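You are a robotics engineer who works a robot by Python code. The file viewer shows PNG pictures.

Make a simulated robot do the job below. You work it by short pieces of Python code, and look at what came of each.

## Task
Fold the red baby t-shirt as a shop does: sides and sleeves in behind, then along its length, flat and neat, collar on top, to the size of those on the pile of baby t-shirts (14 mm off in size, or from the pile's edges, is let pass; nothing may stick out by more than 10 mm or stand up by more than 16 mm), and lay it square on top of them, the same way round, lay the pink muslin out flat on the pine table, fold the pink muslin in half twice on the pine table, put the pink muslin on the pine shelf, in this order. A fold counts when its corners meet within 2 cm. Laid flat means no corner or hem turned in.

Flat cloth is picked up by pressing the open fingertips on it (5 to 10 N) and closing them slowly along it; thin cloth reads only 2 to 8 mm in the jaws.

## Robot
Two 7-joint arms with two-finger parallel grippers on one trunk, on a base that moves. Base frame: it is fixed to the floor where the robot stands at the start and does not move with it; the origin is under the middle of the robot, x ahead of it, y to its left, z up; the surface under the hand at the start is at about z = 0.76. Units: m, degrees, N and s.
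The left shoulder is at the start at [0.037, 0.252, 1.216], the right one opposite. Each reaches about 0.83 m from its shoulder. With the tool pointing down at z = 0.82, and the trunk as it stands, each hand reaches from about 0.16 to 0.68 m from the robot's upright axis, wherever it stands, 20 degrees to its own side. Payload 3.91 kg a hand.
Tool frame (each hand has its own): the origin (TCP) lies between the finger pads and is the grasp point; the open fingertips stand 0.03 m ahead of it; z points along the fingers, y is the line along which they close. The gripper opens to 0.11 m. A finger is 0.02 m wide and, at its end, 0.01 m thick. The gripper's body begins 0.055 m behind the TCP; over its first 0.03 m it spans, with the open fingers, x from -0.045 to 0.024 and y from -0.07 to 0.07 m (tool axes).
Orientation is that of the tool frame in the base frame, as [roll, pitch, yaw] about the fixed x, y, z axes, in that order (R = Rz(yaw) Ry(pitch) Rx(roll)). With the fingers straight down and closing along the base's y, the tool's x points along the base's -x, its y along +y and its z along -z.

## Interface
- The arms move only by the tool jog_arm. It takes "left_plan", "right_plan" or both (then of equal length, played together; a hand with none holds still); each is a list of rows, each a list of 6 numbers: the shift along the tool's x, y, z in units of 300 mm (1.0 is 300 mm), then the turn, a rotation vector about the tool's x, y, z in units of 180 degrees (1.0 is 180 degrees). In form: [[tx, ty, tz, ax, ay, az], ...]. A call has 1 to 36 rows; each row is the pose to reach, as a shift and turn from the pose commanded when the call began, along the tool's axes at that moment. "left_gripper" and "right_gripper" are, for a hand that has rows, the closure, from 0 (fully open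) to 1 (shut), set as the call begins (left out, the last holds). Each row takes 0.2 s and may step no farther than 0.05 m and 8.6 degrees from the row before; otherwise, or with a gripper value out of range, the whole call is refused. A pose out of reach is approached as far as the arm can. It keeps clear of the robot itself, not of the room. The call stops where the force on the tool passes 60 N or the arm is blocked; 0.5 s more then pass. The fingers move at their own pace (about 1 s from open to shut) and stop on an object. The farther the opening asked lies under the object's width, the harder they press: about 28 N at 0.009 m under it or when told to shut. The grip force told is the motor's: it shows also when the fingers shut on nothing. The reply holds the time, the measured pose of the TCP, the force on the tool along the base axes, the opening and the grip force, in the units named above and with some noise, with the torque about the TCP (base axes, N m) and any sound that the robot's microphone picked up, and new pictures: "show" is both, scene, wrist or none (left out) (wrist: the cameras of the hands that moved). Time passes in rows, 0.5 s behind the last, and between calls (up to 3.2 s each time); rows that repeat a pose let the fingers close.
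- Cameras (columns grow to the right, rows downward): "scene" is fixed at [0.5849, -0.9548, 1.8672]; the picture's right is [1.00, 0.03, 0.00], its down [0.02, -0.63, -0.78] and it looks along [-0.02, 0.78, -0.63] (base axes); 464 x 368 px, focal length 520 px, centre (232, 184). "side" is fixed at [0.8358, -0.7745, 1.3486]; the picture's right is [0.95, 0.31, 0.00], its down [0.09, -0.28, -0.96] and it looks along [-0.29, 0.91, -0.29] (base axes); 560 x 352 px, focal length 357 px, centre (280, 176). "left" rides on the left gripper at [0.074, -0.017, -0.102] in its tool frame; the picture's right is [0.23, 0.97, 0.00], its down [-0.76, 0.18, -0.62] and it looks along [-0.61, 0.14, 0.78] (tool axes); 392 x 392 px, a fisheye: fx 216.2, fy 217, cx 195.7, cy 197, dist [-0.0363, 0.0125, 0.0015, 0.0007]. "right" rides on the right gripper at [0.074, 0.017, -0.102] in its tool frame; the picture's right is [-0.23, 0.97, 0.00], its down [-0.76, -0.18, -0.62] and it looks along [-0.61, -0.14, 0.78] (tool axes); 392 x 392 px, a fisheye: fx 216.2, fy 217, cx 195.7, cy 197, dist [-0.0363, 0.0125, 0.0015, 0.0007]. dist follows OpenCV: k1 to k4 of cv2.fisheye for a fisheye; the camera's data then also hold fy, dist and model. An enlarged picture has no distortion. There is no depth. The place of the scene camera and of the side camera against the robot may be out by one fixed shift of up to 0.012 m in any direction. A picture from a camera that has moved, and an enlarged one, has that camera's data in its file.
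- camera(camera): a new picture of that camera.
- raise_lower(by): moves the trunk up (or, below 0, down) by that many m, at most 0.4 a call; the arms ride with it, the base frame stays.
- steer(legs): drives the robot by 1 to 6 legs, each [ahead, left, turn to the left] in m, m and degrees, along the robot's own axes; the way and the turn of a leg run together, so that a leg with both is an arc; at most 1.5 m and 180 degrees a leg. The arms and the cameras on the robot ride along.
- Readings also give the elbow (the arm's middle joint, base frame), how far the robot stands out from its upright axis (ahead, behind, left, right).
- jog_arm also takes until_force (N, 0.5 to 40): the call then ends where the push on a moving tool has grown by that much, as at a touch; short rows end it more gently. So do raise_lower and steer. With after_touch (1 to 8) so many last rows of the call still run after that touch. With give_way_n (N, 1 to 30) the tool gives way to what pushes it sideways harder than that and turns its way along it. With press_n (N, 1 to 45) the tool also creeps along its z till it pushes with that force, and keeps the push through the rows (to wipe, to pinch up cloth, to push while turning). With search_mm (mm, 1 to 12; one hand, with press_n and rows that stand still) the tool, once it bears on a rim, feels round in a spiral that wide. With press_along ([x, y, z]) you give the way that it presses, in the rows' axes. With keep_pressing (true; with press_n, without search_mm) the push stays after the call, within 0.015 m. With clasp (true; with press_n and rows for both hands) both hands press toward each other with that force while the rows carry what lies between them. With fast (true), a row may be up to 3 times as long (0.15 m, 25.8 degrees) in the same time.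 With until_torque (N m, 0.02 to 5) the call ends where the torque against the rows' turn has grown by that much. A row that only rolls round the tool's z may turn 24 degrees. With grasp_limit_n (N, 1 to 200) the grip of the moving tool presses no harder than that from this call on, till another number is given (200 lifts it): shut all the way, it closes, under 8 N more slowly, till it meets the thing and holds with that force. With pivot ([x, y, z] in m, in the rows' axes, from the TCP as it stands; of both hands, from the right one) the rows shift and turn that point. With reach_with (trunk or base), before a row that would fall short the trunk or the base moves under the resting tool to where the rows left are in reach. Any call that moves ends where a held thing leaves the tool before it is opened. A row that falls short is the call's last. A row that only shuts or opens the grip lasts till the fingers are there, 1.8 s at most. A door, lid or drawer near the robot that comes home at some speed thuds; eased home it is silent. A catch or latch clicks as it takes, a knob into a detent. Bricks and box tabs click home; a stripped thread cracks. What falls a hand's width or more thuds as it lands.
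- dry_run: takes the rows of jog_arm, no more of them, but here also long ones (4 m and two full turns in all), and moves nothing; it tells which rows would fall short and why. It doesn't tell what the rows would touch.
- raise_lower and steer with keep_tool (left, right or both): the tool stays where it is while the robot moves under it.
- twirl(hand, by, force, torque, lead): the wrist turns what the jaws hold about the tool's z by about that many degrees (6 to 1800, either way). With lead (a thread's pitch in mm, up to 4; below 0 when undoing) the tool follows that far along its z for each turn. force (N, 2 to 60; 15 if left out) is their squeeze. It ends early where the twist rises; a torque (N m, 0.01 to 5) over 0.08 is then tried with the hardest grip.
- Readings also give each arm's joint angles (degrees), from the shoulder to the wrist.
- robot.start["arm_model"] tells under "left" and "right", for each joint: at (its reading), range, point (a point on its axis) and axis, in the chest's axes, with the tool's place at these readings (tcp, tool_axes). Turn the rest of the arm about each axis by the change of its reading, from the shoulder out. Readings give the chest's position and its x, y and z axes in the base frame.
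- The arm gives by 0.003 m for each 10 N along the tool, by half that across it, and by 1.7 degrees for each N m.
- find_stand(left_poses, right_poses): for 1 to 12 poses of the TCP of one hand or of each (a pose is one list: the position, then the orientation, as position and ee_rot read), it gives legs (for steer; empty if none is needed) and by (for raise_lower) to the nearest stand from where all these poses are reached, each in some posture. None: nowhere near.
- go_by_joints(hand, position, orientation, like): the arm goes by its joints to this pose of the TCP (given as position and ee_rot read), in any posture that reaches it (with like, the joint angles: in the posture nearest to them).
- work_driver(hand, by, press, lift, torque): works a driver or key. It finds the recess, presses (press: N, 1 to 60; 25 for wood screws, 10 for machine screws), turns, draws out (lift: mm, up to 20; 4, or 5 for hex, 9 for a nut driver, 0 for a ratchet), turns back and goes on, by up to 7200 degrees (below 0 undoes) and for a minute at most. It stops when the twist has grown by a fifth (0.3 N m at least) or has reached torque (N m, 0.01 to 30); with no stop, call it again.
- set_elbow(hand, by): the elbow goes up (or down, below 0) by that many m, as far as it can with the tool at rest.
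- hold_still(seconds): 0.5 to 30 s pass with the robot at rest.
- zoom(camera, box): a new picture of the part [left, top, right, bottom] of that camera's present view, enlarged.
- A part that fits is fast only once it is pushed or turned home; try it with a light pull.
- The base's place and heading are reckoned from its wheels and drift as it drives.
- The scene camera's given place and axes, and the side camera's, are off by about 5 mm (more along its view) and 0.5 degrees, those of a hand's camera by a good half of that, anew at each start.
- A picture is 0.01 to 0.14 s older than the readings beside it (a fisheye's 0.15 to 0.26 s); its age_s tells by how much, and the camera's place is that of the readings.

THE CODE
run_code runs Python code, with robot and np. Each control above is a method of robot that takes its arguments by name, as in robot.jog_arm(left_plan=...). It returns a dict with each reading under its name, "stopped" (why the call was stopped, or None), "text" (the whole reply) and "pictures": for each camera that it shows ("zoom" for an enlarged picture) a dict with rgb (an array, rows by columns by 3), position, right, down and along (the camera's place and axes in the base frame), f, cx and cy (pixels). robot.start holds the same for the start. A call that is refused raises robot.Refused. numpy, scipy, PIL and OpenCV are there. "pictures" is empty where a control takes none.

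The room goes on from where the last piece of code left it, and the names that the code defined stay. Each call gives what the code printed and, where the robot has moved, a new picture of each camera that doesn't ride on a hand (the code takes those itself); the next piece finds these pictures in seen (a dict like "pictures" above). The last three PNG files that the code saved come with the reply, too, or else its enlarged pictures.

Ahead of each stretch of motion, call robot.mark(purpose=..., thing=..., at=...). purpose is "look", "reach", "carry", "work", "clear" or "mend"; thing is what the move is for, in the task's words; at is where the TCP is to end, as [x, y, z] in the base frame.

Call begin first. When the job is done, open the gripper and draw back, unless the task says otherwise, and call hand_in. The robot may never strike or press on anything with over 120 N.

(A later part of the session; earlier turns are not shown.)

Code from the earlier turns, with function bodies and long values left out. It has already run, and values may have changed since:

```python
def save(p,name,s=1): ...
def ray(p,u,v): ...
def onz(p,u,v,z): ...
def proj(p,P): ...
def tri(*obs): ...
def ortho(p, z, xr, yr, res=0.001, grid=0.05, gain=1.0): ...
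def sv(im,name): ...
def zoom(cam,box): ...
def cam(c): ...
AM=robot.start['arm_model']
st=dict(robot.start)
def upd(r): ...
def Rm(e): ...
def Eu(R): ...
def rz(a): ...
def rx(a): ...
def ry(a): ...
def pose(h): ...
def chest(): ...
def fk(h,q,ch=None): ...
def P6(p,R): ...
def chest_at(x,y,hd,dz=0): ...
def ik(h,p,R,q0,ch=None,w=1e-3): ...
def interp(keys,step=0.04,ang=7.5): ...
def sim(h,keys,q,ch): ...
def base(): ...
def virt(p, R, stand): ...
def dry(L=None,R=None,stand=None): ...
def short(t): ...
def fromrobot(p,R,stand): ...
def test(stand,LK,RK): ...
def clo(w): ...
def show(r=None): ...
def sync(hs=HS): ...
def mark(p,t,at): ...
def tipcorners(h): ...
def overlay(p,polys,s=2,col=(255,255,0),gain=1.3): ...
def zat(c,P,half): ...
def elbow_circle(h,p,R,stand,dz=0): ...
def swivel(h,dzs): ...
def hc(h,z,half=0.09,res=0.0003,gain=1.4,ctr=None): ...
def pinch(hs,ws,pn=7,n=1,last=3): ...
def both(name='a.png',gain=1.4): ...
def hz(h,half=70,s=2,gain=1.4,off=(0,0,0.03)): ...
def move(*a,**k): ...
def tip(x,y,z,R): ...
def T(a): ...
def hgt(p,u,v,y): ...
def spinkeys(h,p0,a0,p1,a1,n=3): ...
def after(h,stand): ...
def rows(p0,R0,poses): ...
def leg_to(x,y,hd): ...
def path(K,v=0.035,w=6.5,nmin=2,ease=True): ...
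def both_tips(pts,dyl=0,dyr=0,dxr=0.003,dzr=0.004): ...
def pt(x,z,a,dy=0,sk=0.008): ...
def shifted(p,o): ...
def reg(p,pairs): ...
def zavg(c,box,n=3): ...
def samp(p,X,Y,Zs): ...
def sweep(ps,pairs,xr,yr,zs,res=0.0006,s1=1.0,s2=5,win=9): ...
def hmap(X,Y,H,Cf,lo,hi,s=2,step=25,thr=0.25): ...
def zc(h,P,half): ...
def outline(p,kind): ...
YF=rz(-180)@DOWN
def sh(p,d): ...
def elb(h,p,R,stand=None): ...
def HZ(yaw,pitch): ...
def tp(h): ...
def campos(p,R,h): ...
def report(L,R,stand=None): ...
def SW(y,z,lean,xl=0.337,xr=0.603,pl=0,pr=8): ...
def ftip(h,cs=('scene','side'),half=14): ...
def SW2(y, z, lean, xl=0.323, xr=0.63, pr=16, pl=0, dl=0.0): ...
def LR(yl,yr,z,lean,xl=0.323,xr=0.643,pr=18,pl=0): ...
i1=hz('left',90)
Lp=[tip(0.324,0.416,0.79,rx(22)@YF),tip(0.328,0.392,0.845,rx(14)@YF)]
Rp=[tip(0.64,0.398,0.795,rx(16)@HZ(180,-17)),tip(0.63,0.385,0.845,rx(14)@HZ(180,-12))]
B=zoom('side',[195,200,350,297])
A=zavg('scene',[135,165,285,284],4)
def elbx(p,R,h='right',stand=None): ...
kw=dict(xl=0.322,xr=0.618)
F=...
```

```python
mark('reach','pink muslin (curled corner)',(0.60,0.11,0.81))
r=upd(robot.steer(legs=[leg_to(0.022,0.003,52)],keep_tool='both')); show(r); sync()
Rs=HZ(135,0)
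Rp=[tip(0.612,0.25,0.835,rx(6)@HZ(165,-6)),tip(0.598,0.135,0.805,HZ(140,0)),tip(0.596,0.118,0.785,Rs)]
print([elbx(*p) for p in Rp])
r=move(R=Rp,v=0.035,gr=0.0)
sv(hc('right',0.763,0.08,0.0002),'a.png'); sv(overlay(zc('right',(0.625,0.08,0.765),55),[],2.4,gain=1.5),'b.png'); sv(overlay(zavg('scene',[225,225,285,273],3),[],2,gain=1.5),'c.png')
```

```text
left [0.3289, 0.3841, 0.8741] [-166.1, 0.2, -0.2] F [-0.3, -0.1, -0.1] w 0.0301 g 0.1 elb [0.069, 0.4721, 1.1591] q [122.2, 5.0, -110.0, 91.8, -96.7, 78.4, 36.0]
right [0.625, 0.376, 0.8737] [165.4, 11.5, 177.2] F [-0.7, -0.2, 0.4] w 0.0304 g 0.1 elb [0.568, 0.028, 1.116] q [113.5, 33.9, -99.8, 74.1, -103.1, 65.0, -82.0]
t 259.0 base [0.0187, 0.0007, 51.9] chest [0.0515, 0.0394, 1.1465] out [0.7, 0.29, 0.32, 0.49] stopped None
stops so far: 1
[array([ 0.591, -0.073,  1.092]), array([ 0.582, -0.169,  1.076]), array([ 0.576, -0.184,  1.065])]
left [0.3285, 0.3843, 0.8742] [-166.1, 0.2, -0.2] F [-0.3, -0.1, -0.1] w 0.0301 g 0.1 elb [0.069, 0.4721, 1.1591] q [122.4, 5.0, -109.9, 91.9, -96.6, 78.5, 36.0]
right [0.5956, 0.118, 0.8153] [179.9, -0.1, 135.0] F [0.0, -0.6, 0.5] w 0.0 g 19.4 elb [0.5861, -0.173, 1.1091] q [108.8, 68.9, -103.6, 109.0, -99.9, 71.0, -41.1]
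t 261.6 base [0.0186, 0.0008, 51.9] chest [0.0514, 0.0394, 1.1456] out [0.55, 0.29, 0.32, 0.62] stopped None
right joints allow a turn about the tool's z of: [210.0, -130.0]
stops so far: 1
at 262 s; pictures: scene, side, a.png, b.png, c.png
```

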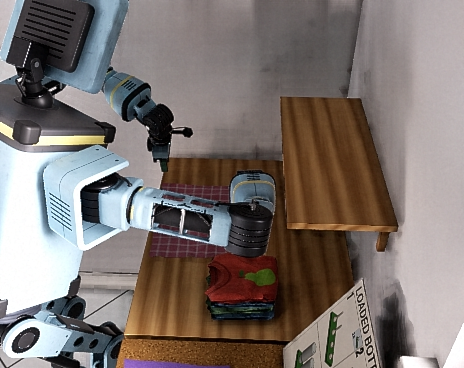

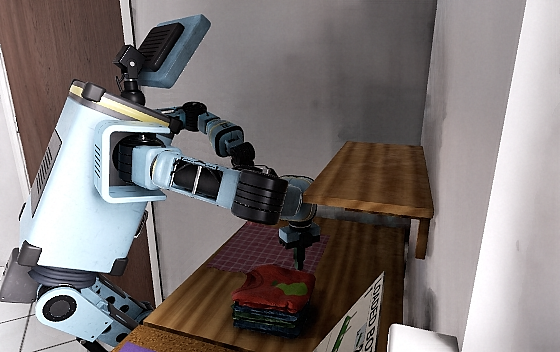

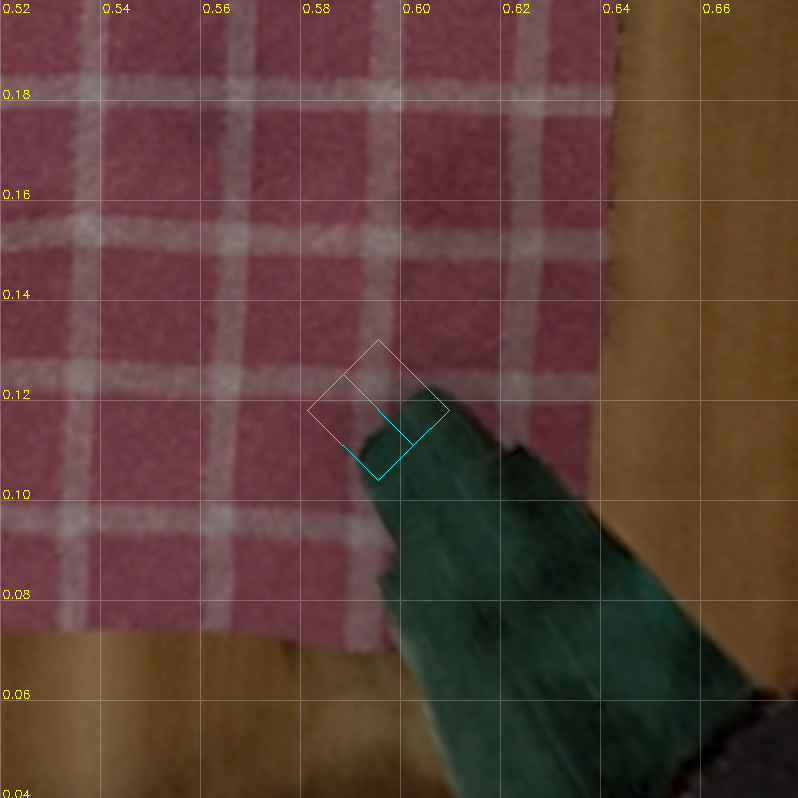

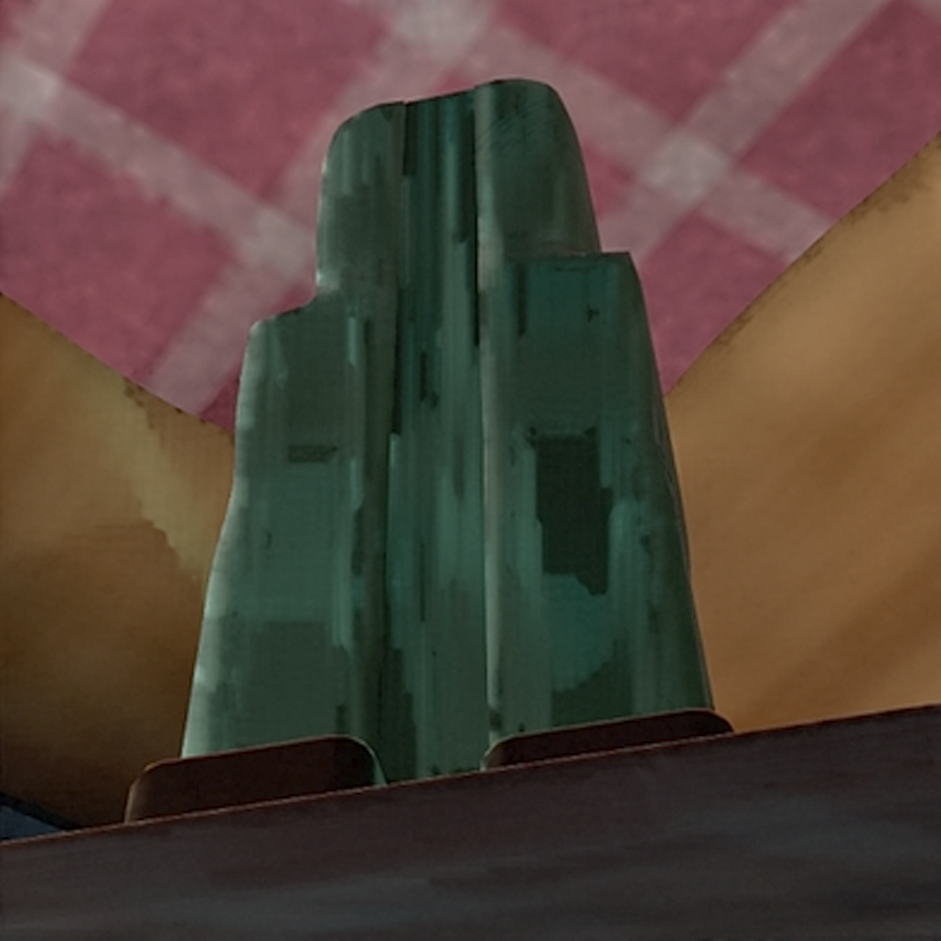

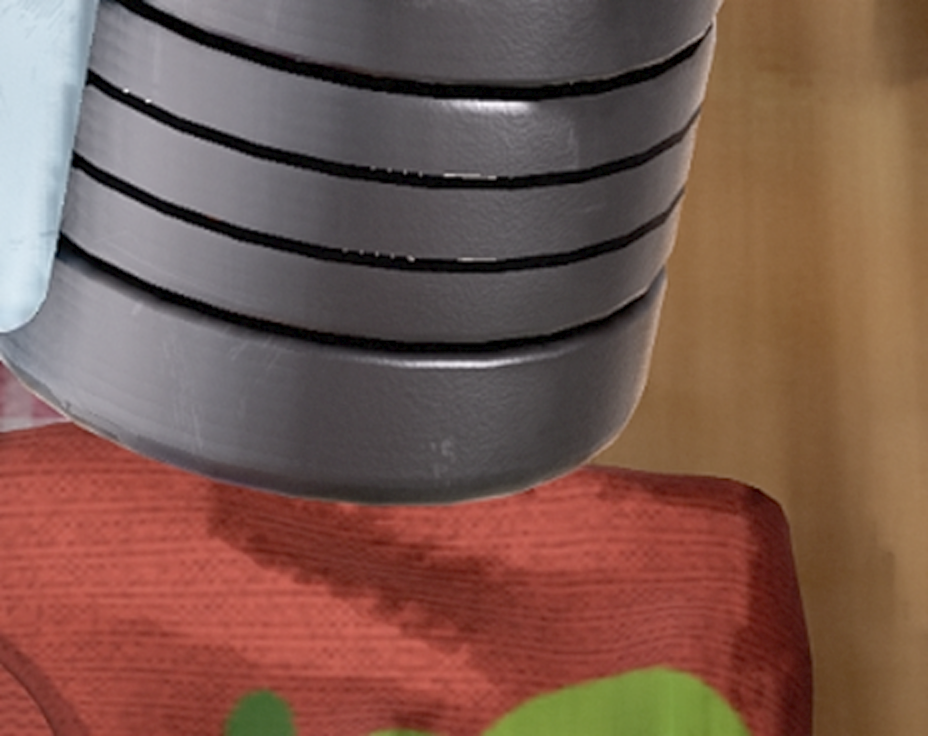

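```python
Rs=HZ(97,0)
r=move(R=[tip(0.601,0.108,0.771,Rs)],v=0.02)
sv(hc('right',0.763,0.06,0.00015),'a.png'); E1=zc('right',(0.625,0.08,0.765),40); sv(overlay(E1,[],2.4,gain=1.5),'b.png')
```

```text
left [0.3286, 0.3841, 0.8742] [-166.1, 0.2, -0.2] F [-0.1, -0.2, 0.2] w 0.0301 g 0.1 elb [0.069, 0.4721, 1.1601] q [122.1, 5.0, -110.1, 91.8, -96.7, 78.4, 36.0]
right [0.6011, 0.1083, 0.8009] [-180.0, 0.1, 97.0] F [0.0, -0.4, 0.4] w 0.0 g 18.1 elb [0.584, -0.1781, 1.1051] q [105.8, 69.5, -102.9, 107.7, -101.2, 69.5, -4.4]
t 263.6 base [0.0186, 0.0008, 51.9] chest [0.0514, 0.0394, 1.1473] out [0.55, 0.29, 0.32, 0.62] stopped None
right joints allow a turn about the tool's z of: [170.0, -160.0]
stops so far: 1
at 264 s; pictures: scene, side, a.png, b.png
```

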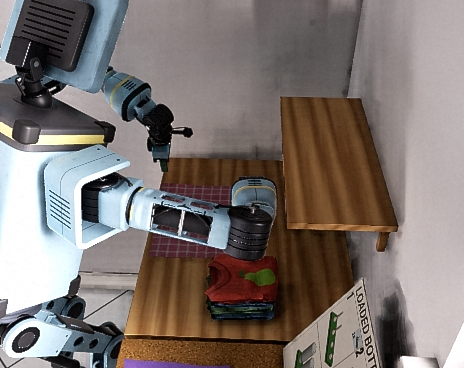

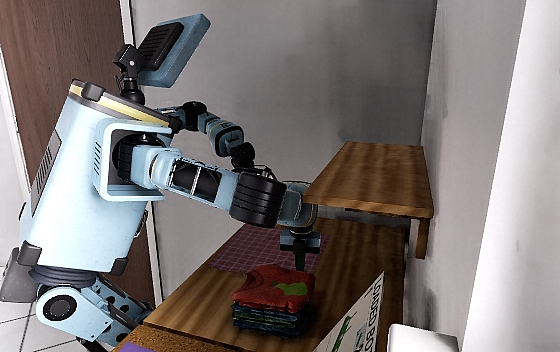

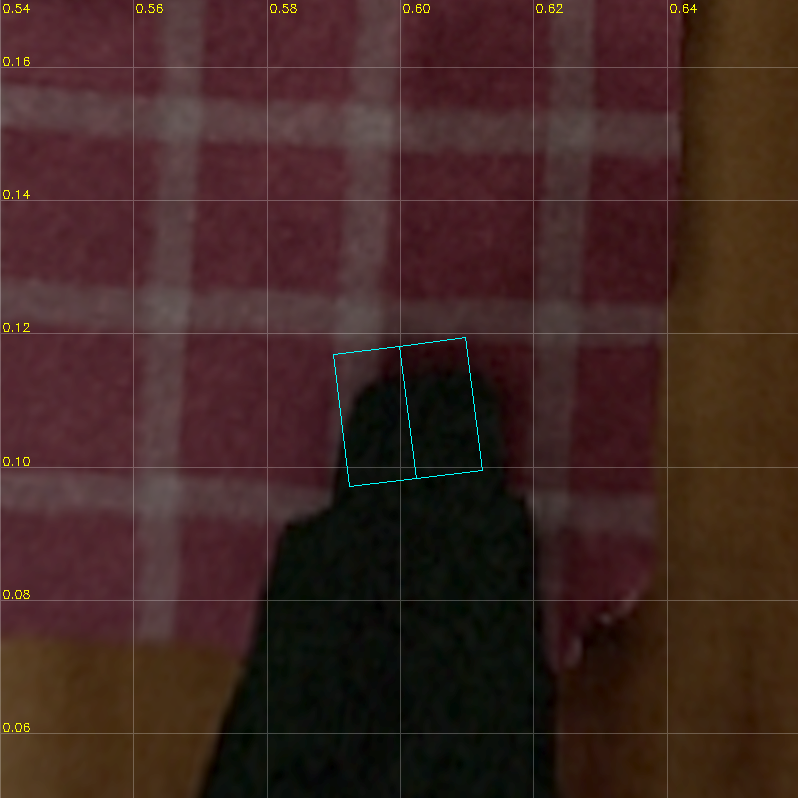

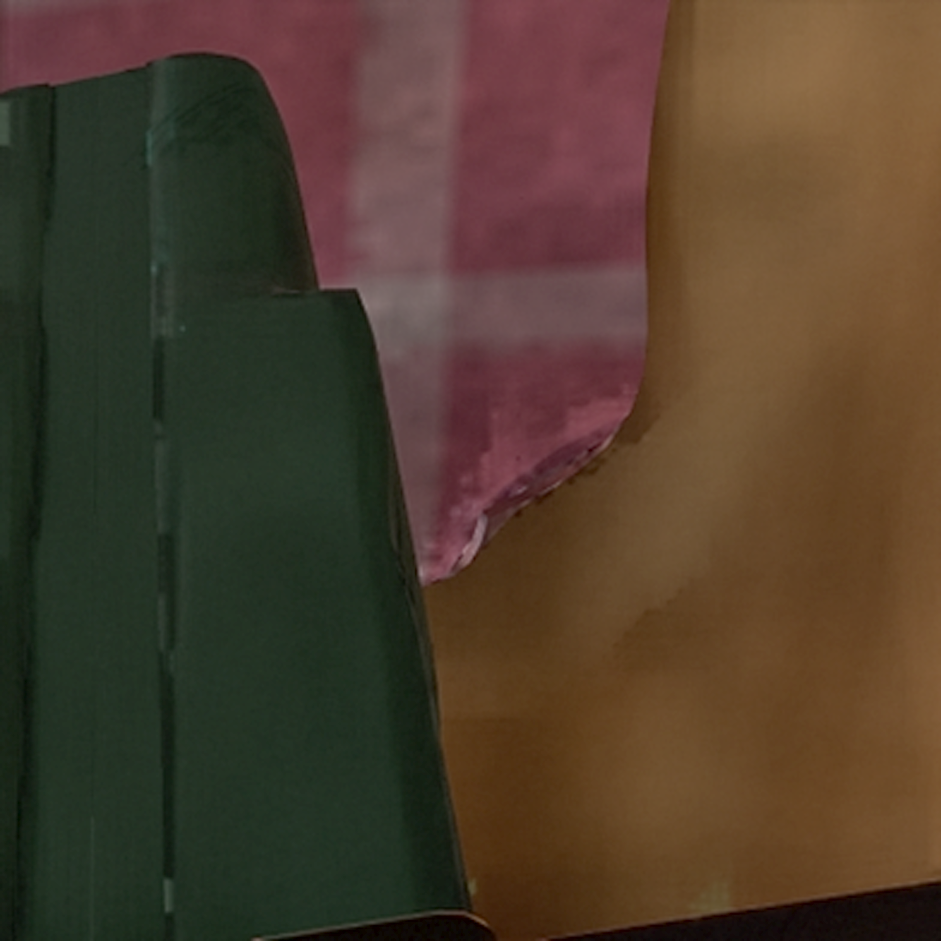

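```python
mark('work','pink muslin (stroke the corner flat)',(0.63,0.077,0.794))
r=move(R=[tip(0.610,0.098,0.7665,Rs),tip(0.632,0.075,0.7665,Rs)],v=0.008,quiet=True); print(st['right_contact_force'])
i1=overlay(zc('right',(0.625,0.08,0.765),40),[],2,gain=1.5)
r=move(R=[tip(0.632,0.075,0.7645,Rs)],v=0.006,hold=4,press_n=6,ease=False)
mark('clear','pink muslin',(0.61,0.115,0.83))
r=move(R=[tip(0.632,0.075,0.78,Rs),tip(0.605,0.105,0.80,HZ(105,0))],v=0.02,gr=0.032)
sv(np.hstack([i1,overlay(zc('right',(0.625,0.08,0.765),40),[],2,gain=1.5)]),'b.png'); sv(hc('right',0.763,0.06,0.00015),'a.png')
```

```text
[-0.3, -0.5, 0.4]
left [0.3279, 0.3842, 0.8744] [-166.1, 0.2, -0.2] F [-0.2, -0.1, -0.1] w 0.0301 g 0.0 elb [0.069, 0.4721, 1.1601] q [122.1, 4.9, -110.1, 91.8, -96.7, 78.4, 36.0]
right [0.6321, 0.0746, 0.793] [179.9, 0.0, 97.1] F [-0.3, -1.4, 5.6] w 0.0 g 19.1 elb [0.5781, -0.2032, 1.1061] q [104.0, 73.9, -102.3, 104.5, -100.2, 67.4, -12.1]
t 267.0 base [0.0186, 0.0008, 51.9] chest [0.051, 0.0393, 1.1473] out [0.55, 0.29, 0.32, 0.63] stopped None
right joints allow a turn about the tool's z of: [180.0, -160.0]
stops so far: 1
left [0.3282, 0.3844, 0.8744] [-166.1, 0.2, -0.2] F [-0.2, -0.2, -0.1] w 0.0301 g 0.0 elb [0.069, 0.4721, 1.1601] q [122.1, 5.0, -110.1, 91.8, -96.7, 78.4, 36.0]
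right [0.6045, 0.1057, 0.8281] [-179.9, -0.1, 104.9] F [-0.4, -0.5, 0.4] w 0.0318 g 0.1 elb [0.5821, -0.188, 1.1101] q [106.6, 71.5, -99.2, 109.3, -99.4, 73.4, -13.6]
t 268.6 base [0.0186, 0.0008, 51.9] chest [0.0514, 0.0394, 1.1473] out [0.55, 0.29, 0.32, 0.63] stopped None
right joints allow a turn about the tool's z of: [180.0, -160.0]
stops so far: 1
at 269 s; pictures: scene, side, b.png, a.png
```

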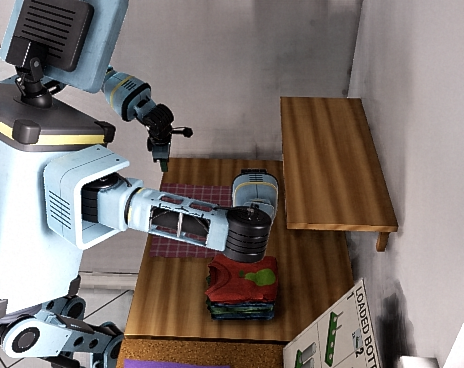

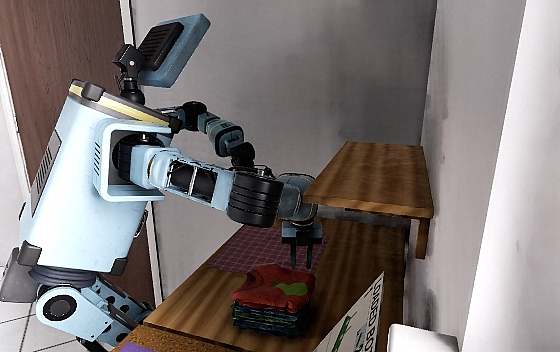

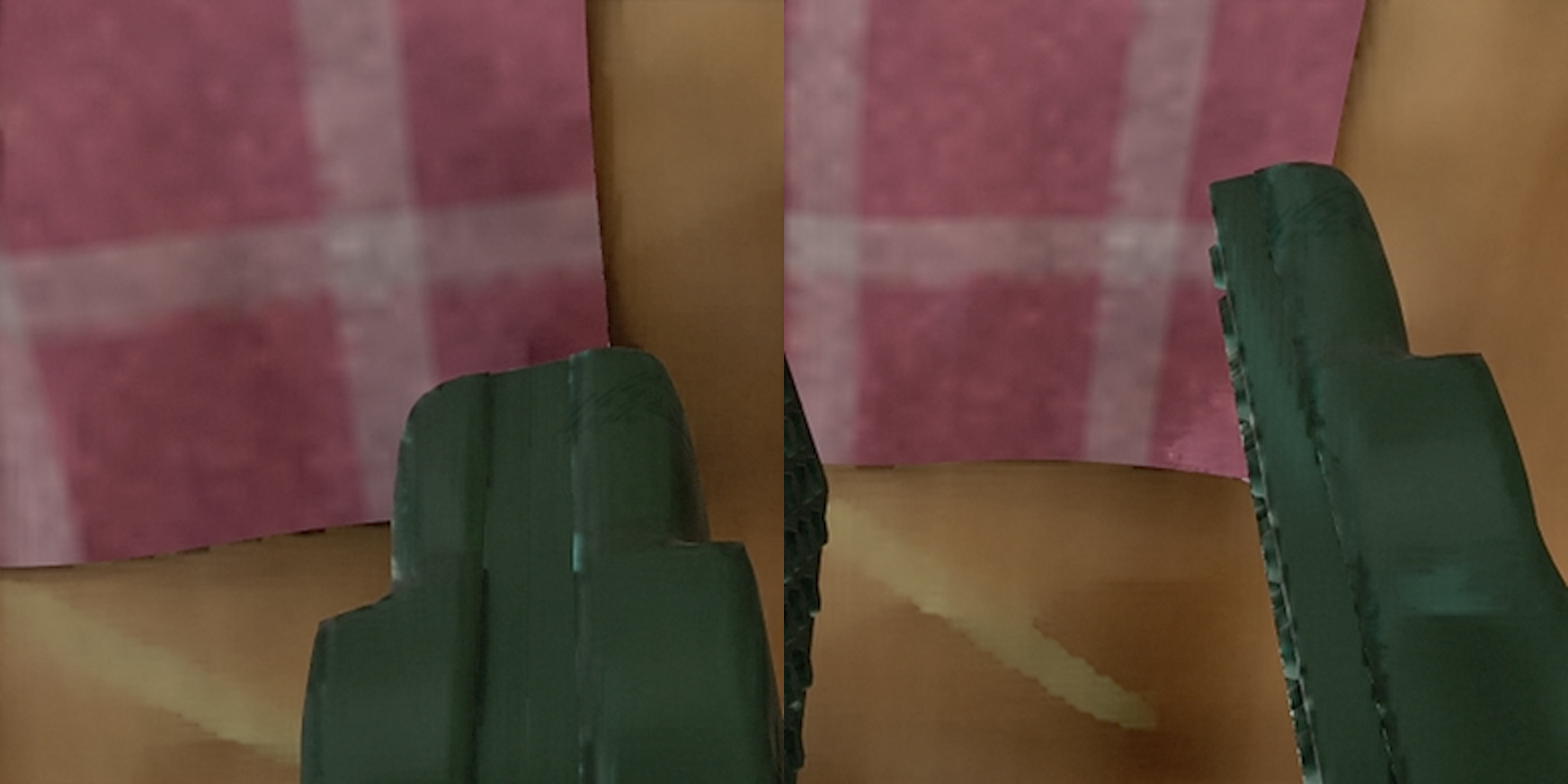

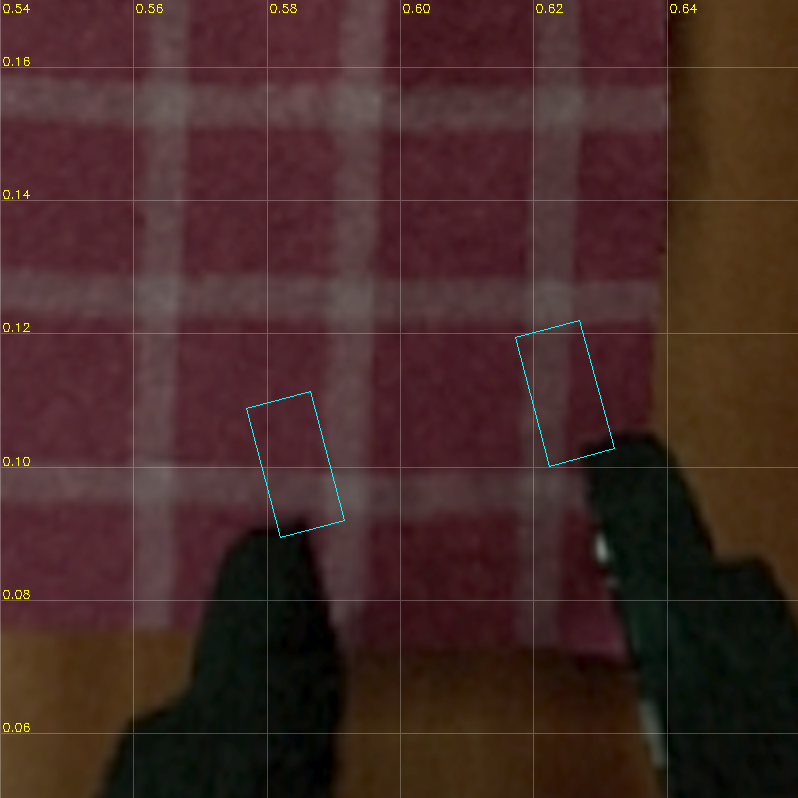

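```python
DN=HZ(180,0)
Rp=[tip(0.612,0.22,0.83,HZ(135,0)),tip(0.622,0.34,0.825,HZ(172,0)),tip(0.626,0.374,0.805,DN)]
Lp=[tip(0.328,0.387,0.84,rx(11)@YF),tip(0.327,0.376,0.82,rx(3)@YF),tip(0.326,0.372,0.80,YF)]
print([elbx(*p) for p in Rp],[elb('left',*p) for p in Lp])
mark('reach','pink muslin (left corners)',Rp[-1][0])
r=move(L=Lp,R=Rp,v=0.035,gl=0.032,gr=0.032)
robot.hold_still(seconds=1.5)
sv(np.hstack([hc('left',0.760,0.08,0.0002),hc('right',0.763,0.08,0.0002)]),'a.png')
A=zavg('scene',[135,165,285,284],3); sv(ortho(A,0.754,(0.27,0.72),(0.02,0.47),0.0005,0.05,1.4),'b.png')
B=zoom('side',[195,200,350,297]); sv(overlay(B,[],2),'c.png')
```

```text
[array([ 0.591, -0.086,  1.091]), array([0.559, 0.041, 1.089]), array([0.531, 0.085, 1.079])] [(0.49, 0.481), (0.498, 0.485), (0.504, 0.484)]
left [0.3263, 0.3716, 0.8296] [179.9, 0.0, -0.1] F [0.0, 0.0, 0.2] w 0.0329 g 0.0 elb [0.0539, 0.4829, 1.114] q [114.2, 8.2, -107.3, 87.5, -91.7, 72.2, 27.9]
right [0.6271, 0.3737, 0.8341] [179.9, -0.3, 179.8] F [0.1, -0.5, 0.4] w 0.0318 g 0.1 elb [0.532, 0.0872, 1.086] q [107.9, 21.9, -95.1, 46.7, -89.9, 78.3, -102.8]
t 271.9 base [0.0186, 0.0008, 51.9] chest [0.0516, 0.0394, 1.1468] out [0.72, 0.29, 0.34, 0.42] stopped None
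left joints allow a turn about the tool's z of: [200.0, -140.0]
right joints allow a turn about the tool's z of: [270.0, -70.0]
stops so far: 1
at 273 s; pictures: scene, side, a.png, b.png, c.png
```

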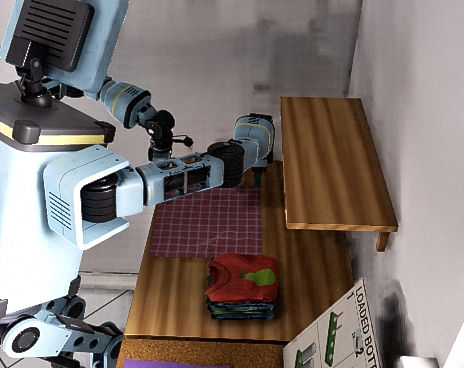

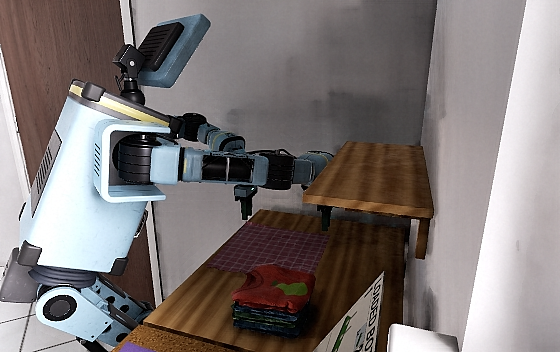

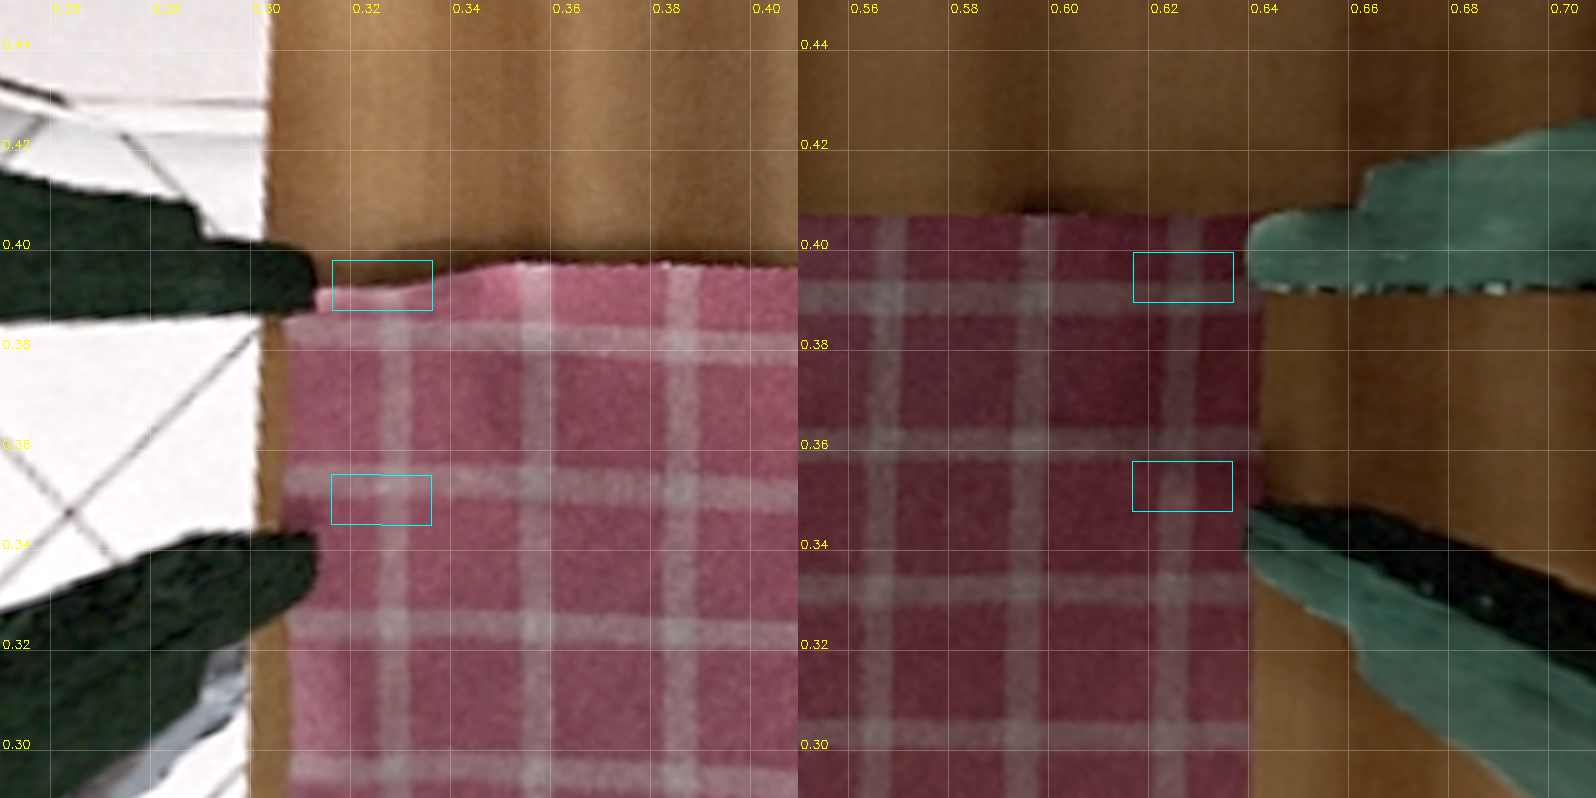

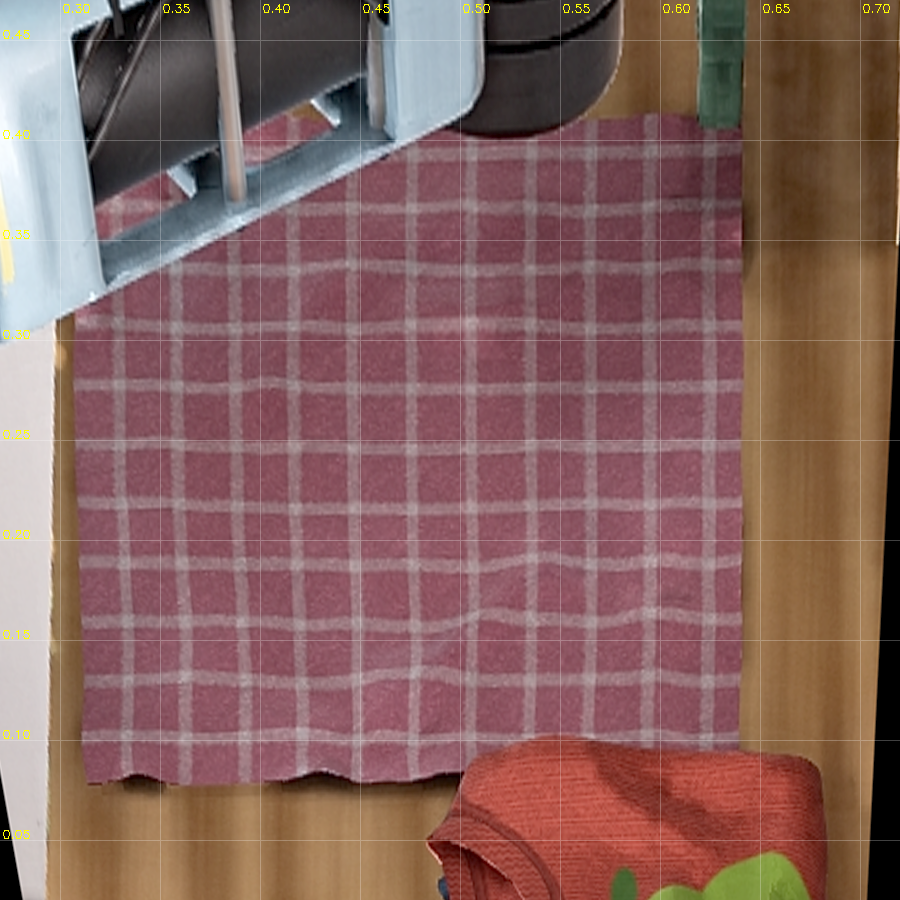

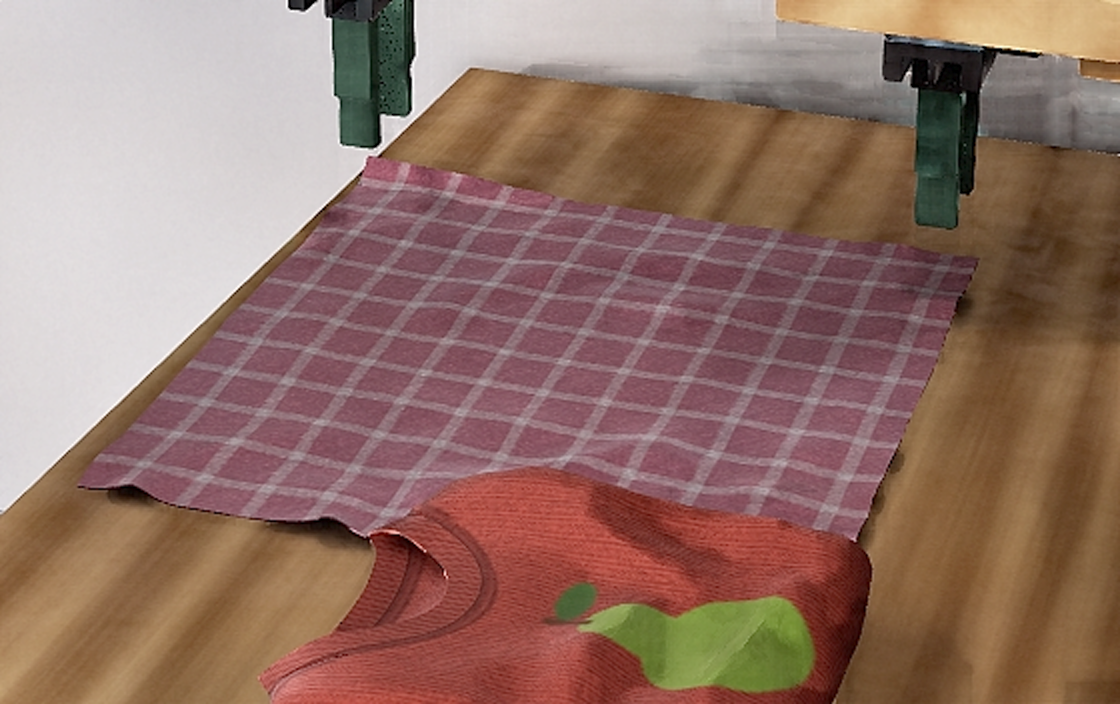

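```python
mark('work','pink muslin (press the corner flat)',(0.322,0.374,0.79))
r=move(L=[tip(0.322,0.356,0.778,YF),tip(0.322,0.358,0.7645,YF),tip(0.322,0.375,0.763,YF)],v=0.012,quiet=True)
r=move(L=[tip(0.322,0.375,0.761,YF)],v=0.006,hold=6,press_n=7,ease=False)
mark('clear','pink muslin',(0.32,0.378,0.83))
r=move(L=[tip(0.320,0.378,0.80,YF)],v=0.02,quiet=True)
robot.hold_still(seconds=2.0)
sv(hc('left',0.760,0.08,0.0002),'a.png')
B=zoom('side',[225,205,295,249]); sv(overlay(B,[],2),'c.png')
```

```text
left [0.3219, 0.375, 0.7902] [-179.8, -0.3, 0.3] F [0.7, -0.8, 6.7] w 0.0301 g 0.5 elb [0.0529, 0.4799, 1.091] q [110.3, 8.1, -109.4, 85.5, -95.3, 69.2, 27.8]
right [0.6268, 0.3732, 0.8348] [179.9, -0.2, 179.7] F [-0.3, -0.7, 0.5] w 0.0318 g 0.2 elb [0.5321, 0.086, 1.0872] q [108.0, 22.1, -95.1, 47.1, -90.0, 78.3, -102.5]
t 276.8 base [0.0186, 0.0007, 51.9] chest [0.0514, 0.0391, 1.1468] out [0.72, 0.29, 0.34, 0.42] stopped None
left joints allow a turn about the tool's z of: [200.0, -140.0]
stops so far: 1
at 280 s; pictures: scene, side, a.png, c.png
```

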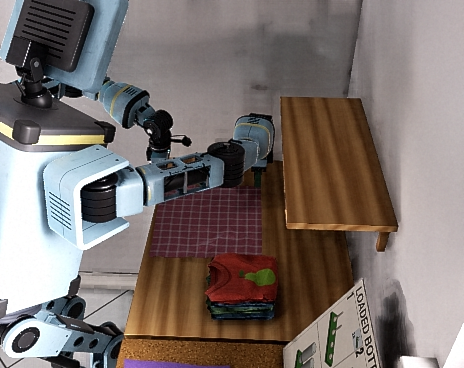

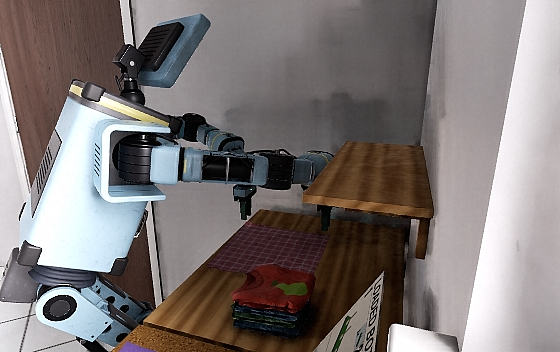

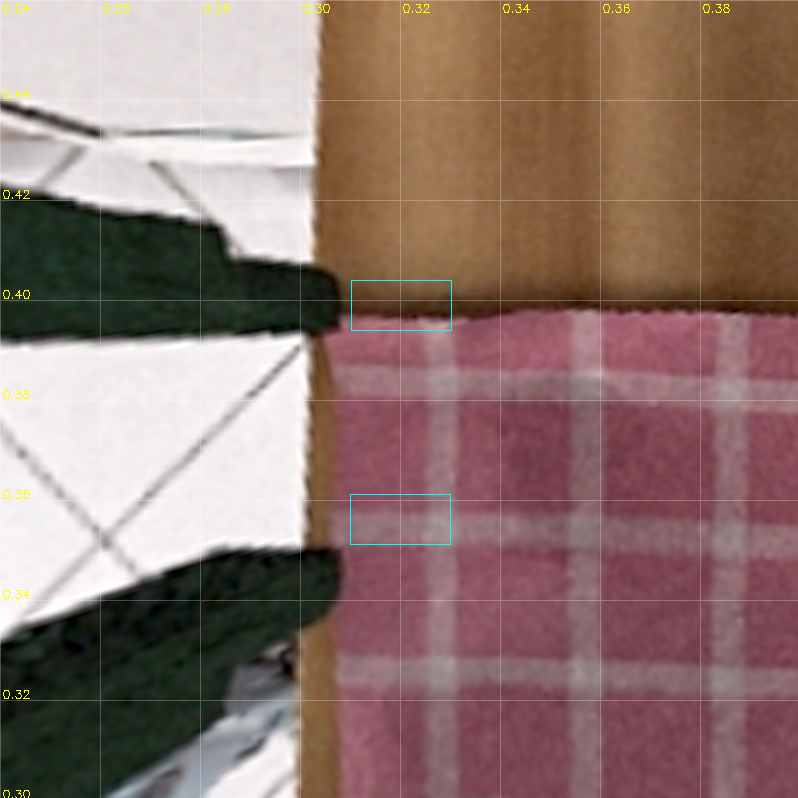

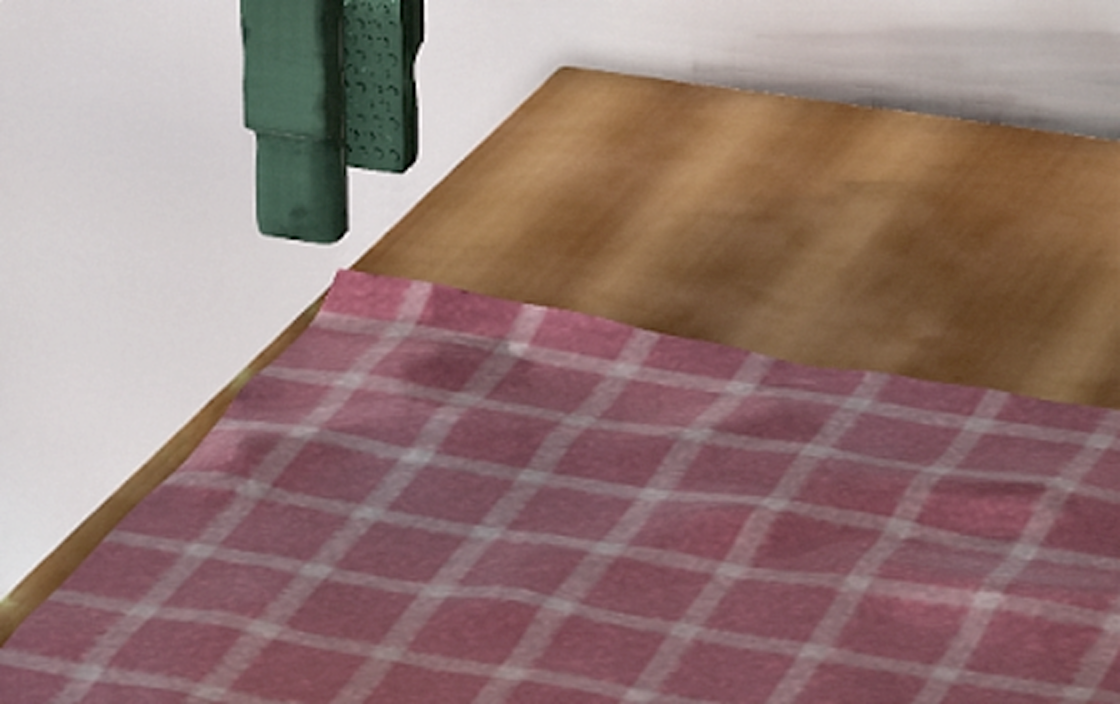

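```python
mark('reach','pink muslin (left corners)',(0.631,0.384,0.793))
r=move(L=[tip(0.319,0.391,0.785,YF),tip(0.319,0.3925,0.768,YF)],R=[tip(0.630,0.382,0.785,DN),tip(0.631,0.384,0.771,DN)],v=0.014,gl=0.022,gr=0.028,quiet=True)
r=move(L=[tip(0.319,0.3925,0.762,YF)],R=[tip(0.631,0.384,0.765,DN)],v=0.006,hold=4,press_n=7,ease=False)
sv(np.hstack([hz('left',45),hz('right',45)]),'a.png')
```

```text
left [0.3194, 0.3927, 0.7898] [-179.9, -0.1, 0.1] F [-1.5, 1.1, 7.6] w 0.0217 g 0.1 elb [0.0459, 0.485, 1.0891] q [109.9, 9.5, -108.7, 83.9, -95.0, 69.6, 24.6]
right [0.6317, 0.3847, 0.7939] [-179.9, -0.1, -179.8] F [-0.8, -2.2, 6.5] w 0.0276 g 0.1 elb [0.501, 0.1178, 1.062] q [103.8, 14.3, -94.7, 31.4, -89.8, 75.5, -110.7]
t 282.7 base [0.0186, 0.0008, 51.9] chest [0.0505, 0.0386, 1.1466] out [0.73, 0.29, 0.35, 0.37] stopped None
left joints allow a turn about the tool's z of: [190.0, -150.0]
right joints allow a turn about the tool's z of: [280.0, -60.0]
stops so far: 1
at 283 s; pictures: scene, side, a.png
```

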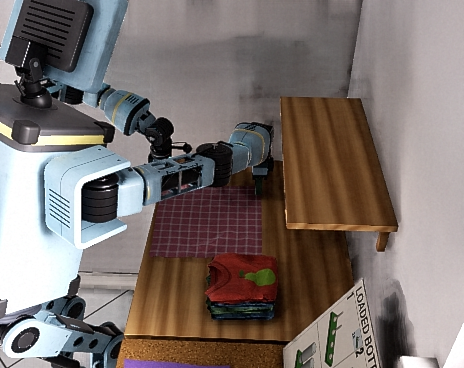

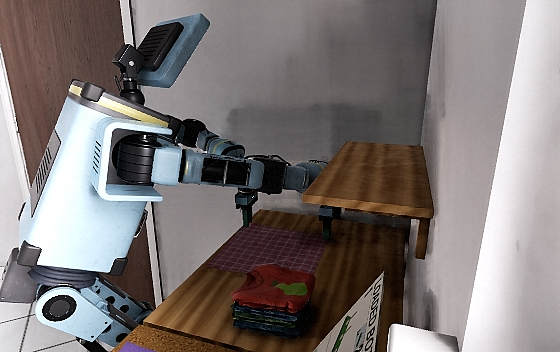

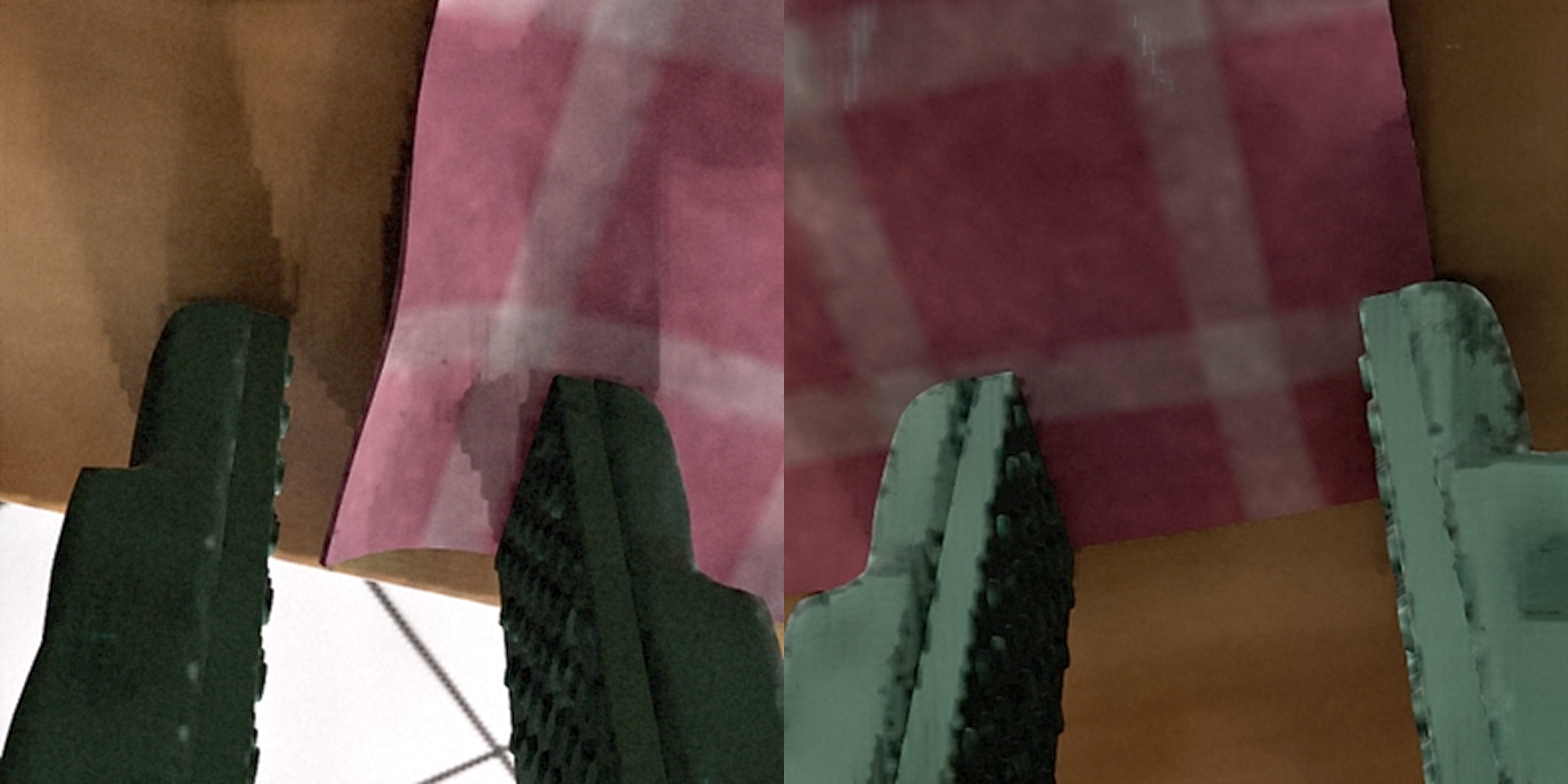

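```python
pinch(['left','right'],[0.013,0.0],last=1)
sv(np.hstack([hz('left',45),hz('right',45)]),'a.png')
```

```text
0.013 [(0.79, [0.0, -0.9, 5.2], 0.0129, 0.9), (0.7941, [-0.7, 0.1, 8.2], 0.0123, 1.6)] 283.5 None
0.0 [(0.7899, [1.0, -0.3, 5.8], 0.0018, 28.2), (0.7941, [0.1, 0.9, 7.5], 0.0, 21.9)] 284.3 None
at 284 s; pictures: scene, side, a.png
```

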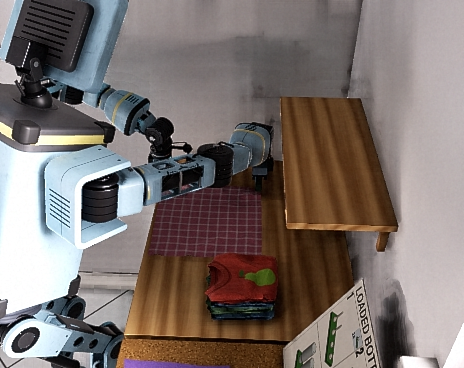

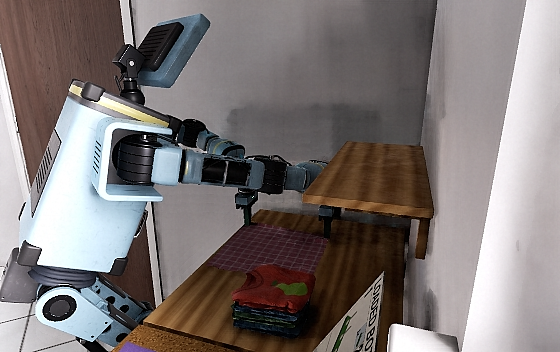

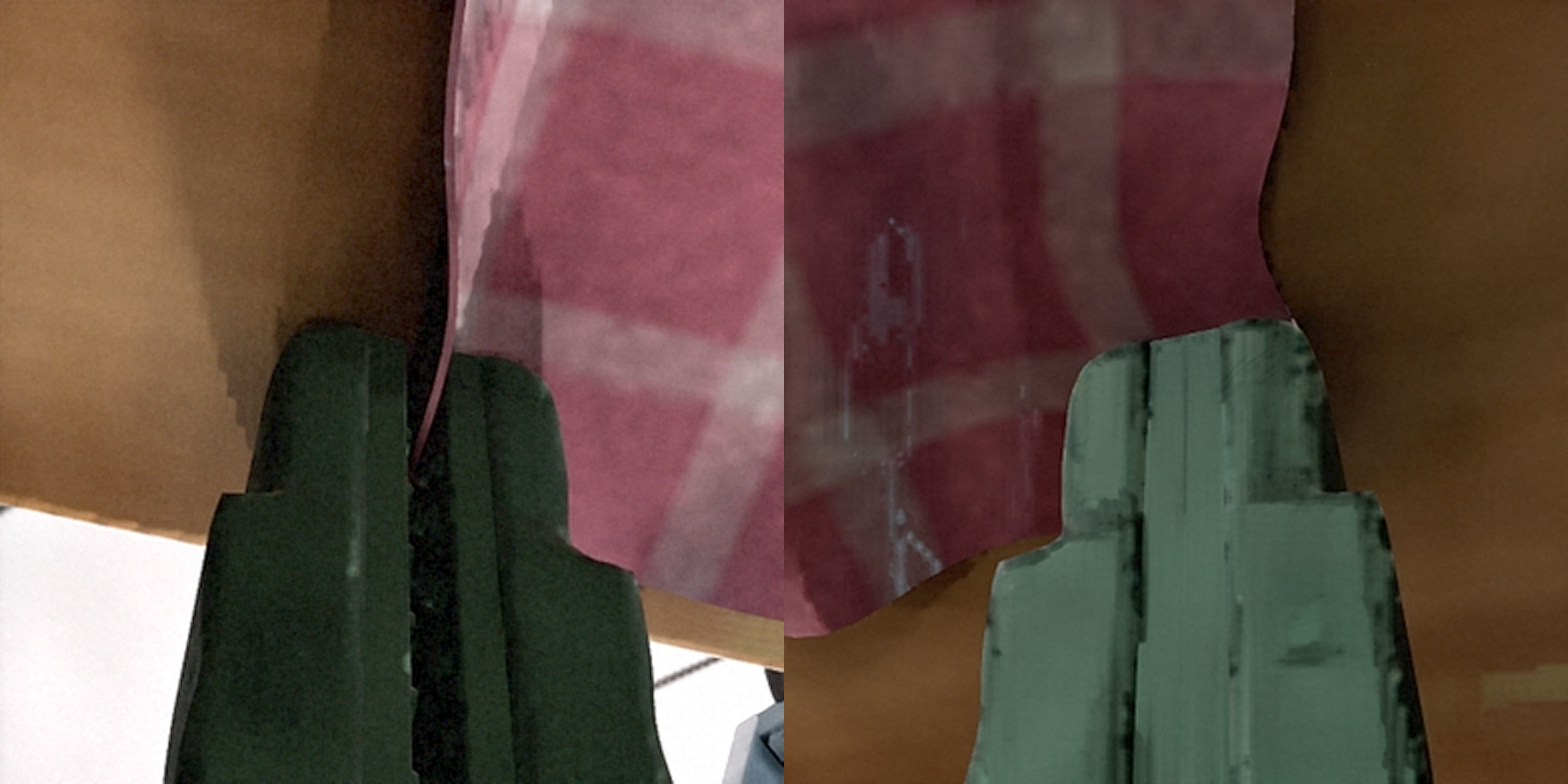

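```python
r=upd(robot.hold_still(seconds=0.5)); print(r['text'])
sv(hc('right',0.763,0.07,0.0002),'a.png'); B=zoom('side',[295,215,345,246]); sv(overlay(B,[],2),'c.png')
```

```text
clock: 284.8
left_position: [0.3196, 0.3923, 0.7899]
left_ee_rot: [179.8, -0.2, -0.1]
left_contact_force: [0.9, 0.0, 6.1]
left_mean force: [0.88, -0.21, 6.0]
left_moment: [-0.09, -0.08, 0.01]
left_gripper_width: 0.0018
left_grip_force: 28.1
left_joint angles: [109.8, 9.6, -108.6, 83.9, -94.8, 69.5, 24.3]
left_elbow: [0.0459, 0.485, 1.088]
right_position: [0.6311, 0.3853, 0.7941]
right_ee_rot: [179.6, -0.1, 179.9]
right_contact_force: [0.1, 1.0, 7.3]
right_mean force: [-0.09, 1.09, 7.45]
right_moment: [0.16, -0.02, -0.01]
right_gripper_width: 0.0
right_grip_force: 22.0
right_joint angles: [103.8, 14.9, -94.7, 32.5, -89.8, 75.0, -109.8]
right_elbow: [0.503, 0.115, 1.062]
trunk travel left (down, up): [-0.401, 0.113]
robot x, y, heading: [0.0186, 0.0008, 51.9]
stands out: [0.73, 0.29, 0.35, 0.37]
chest position: [0.0508, 0.0388, 1.1466]
chest axes: [[0.5513, 0.7034, -0.4486], [-0.7871, 0.6168, -0.0002], [0.2765, 0.3532, 0.8938]]
stops so far: 1
at 285 s; pictures: scene, side, a.png, c.png
```

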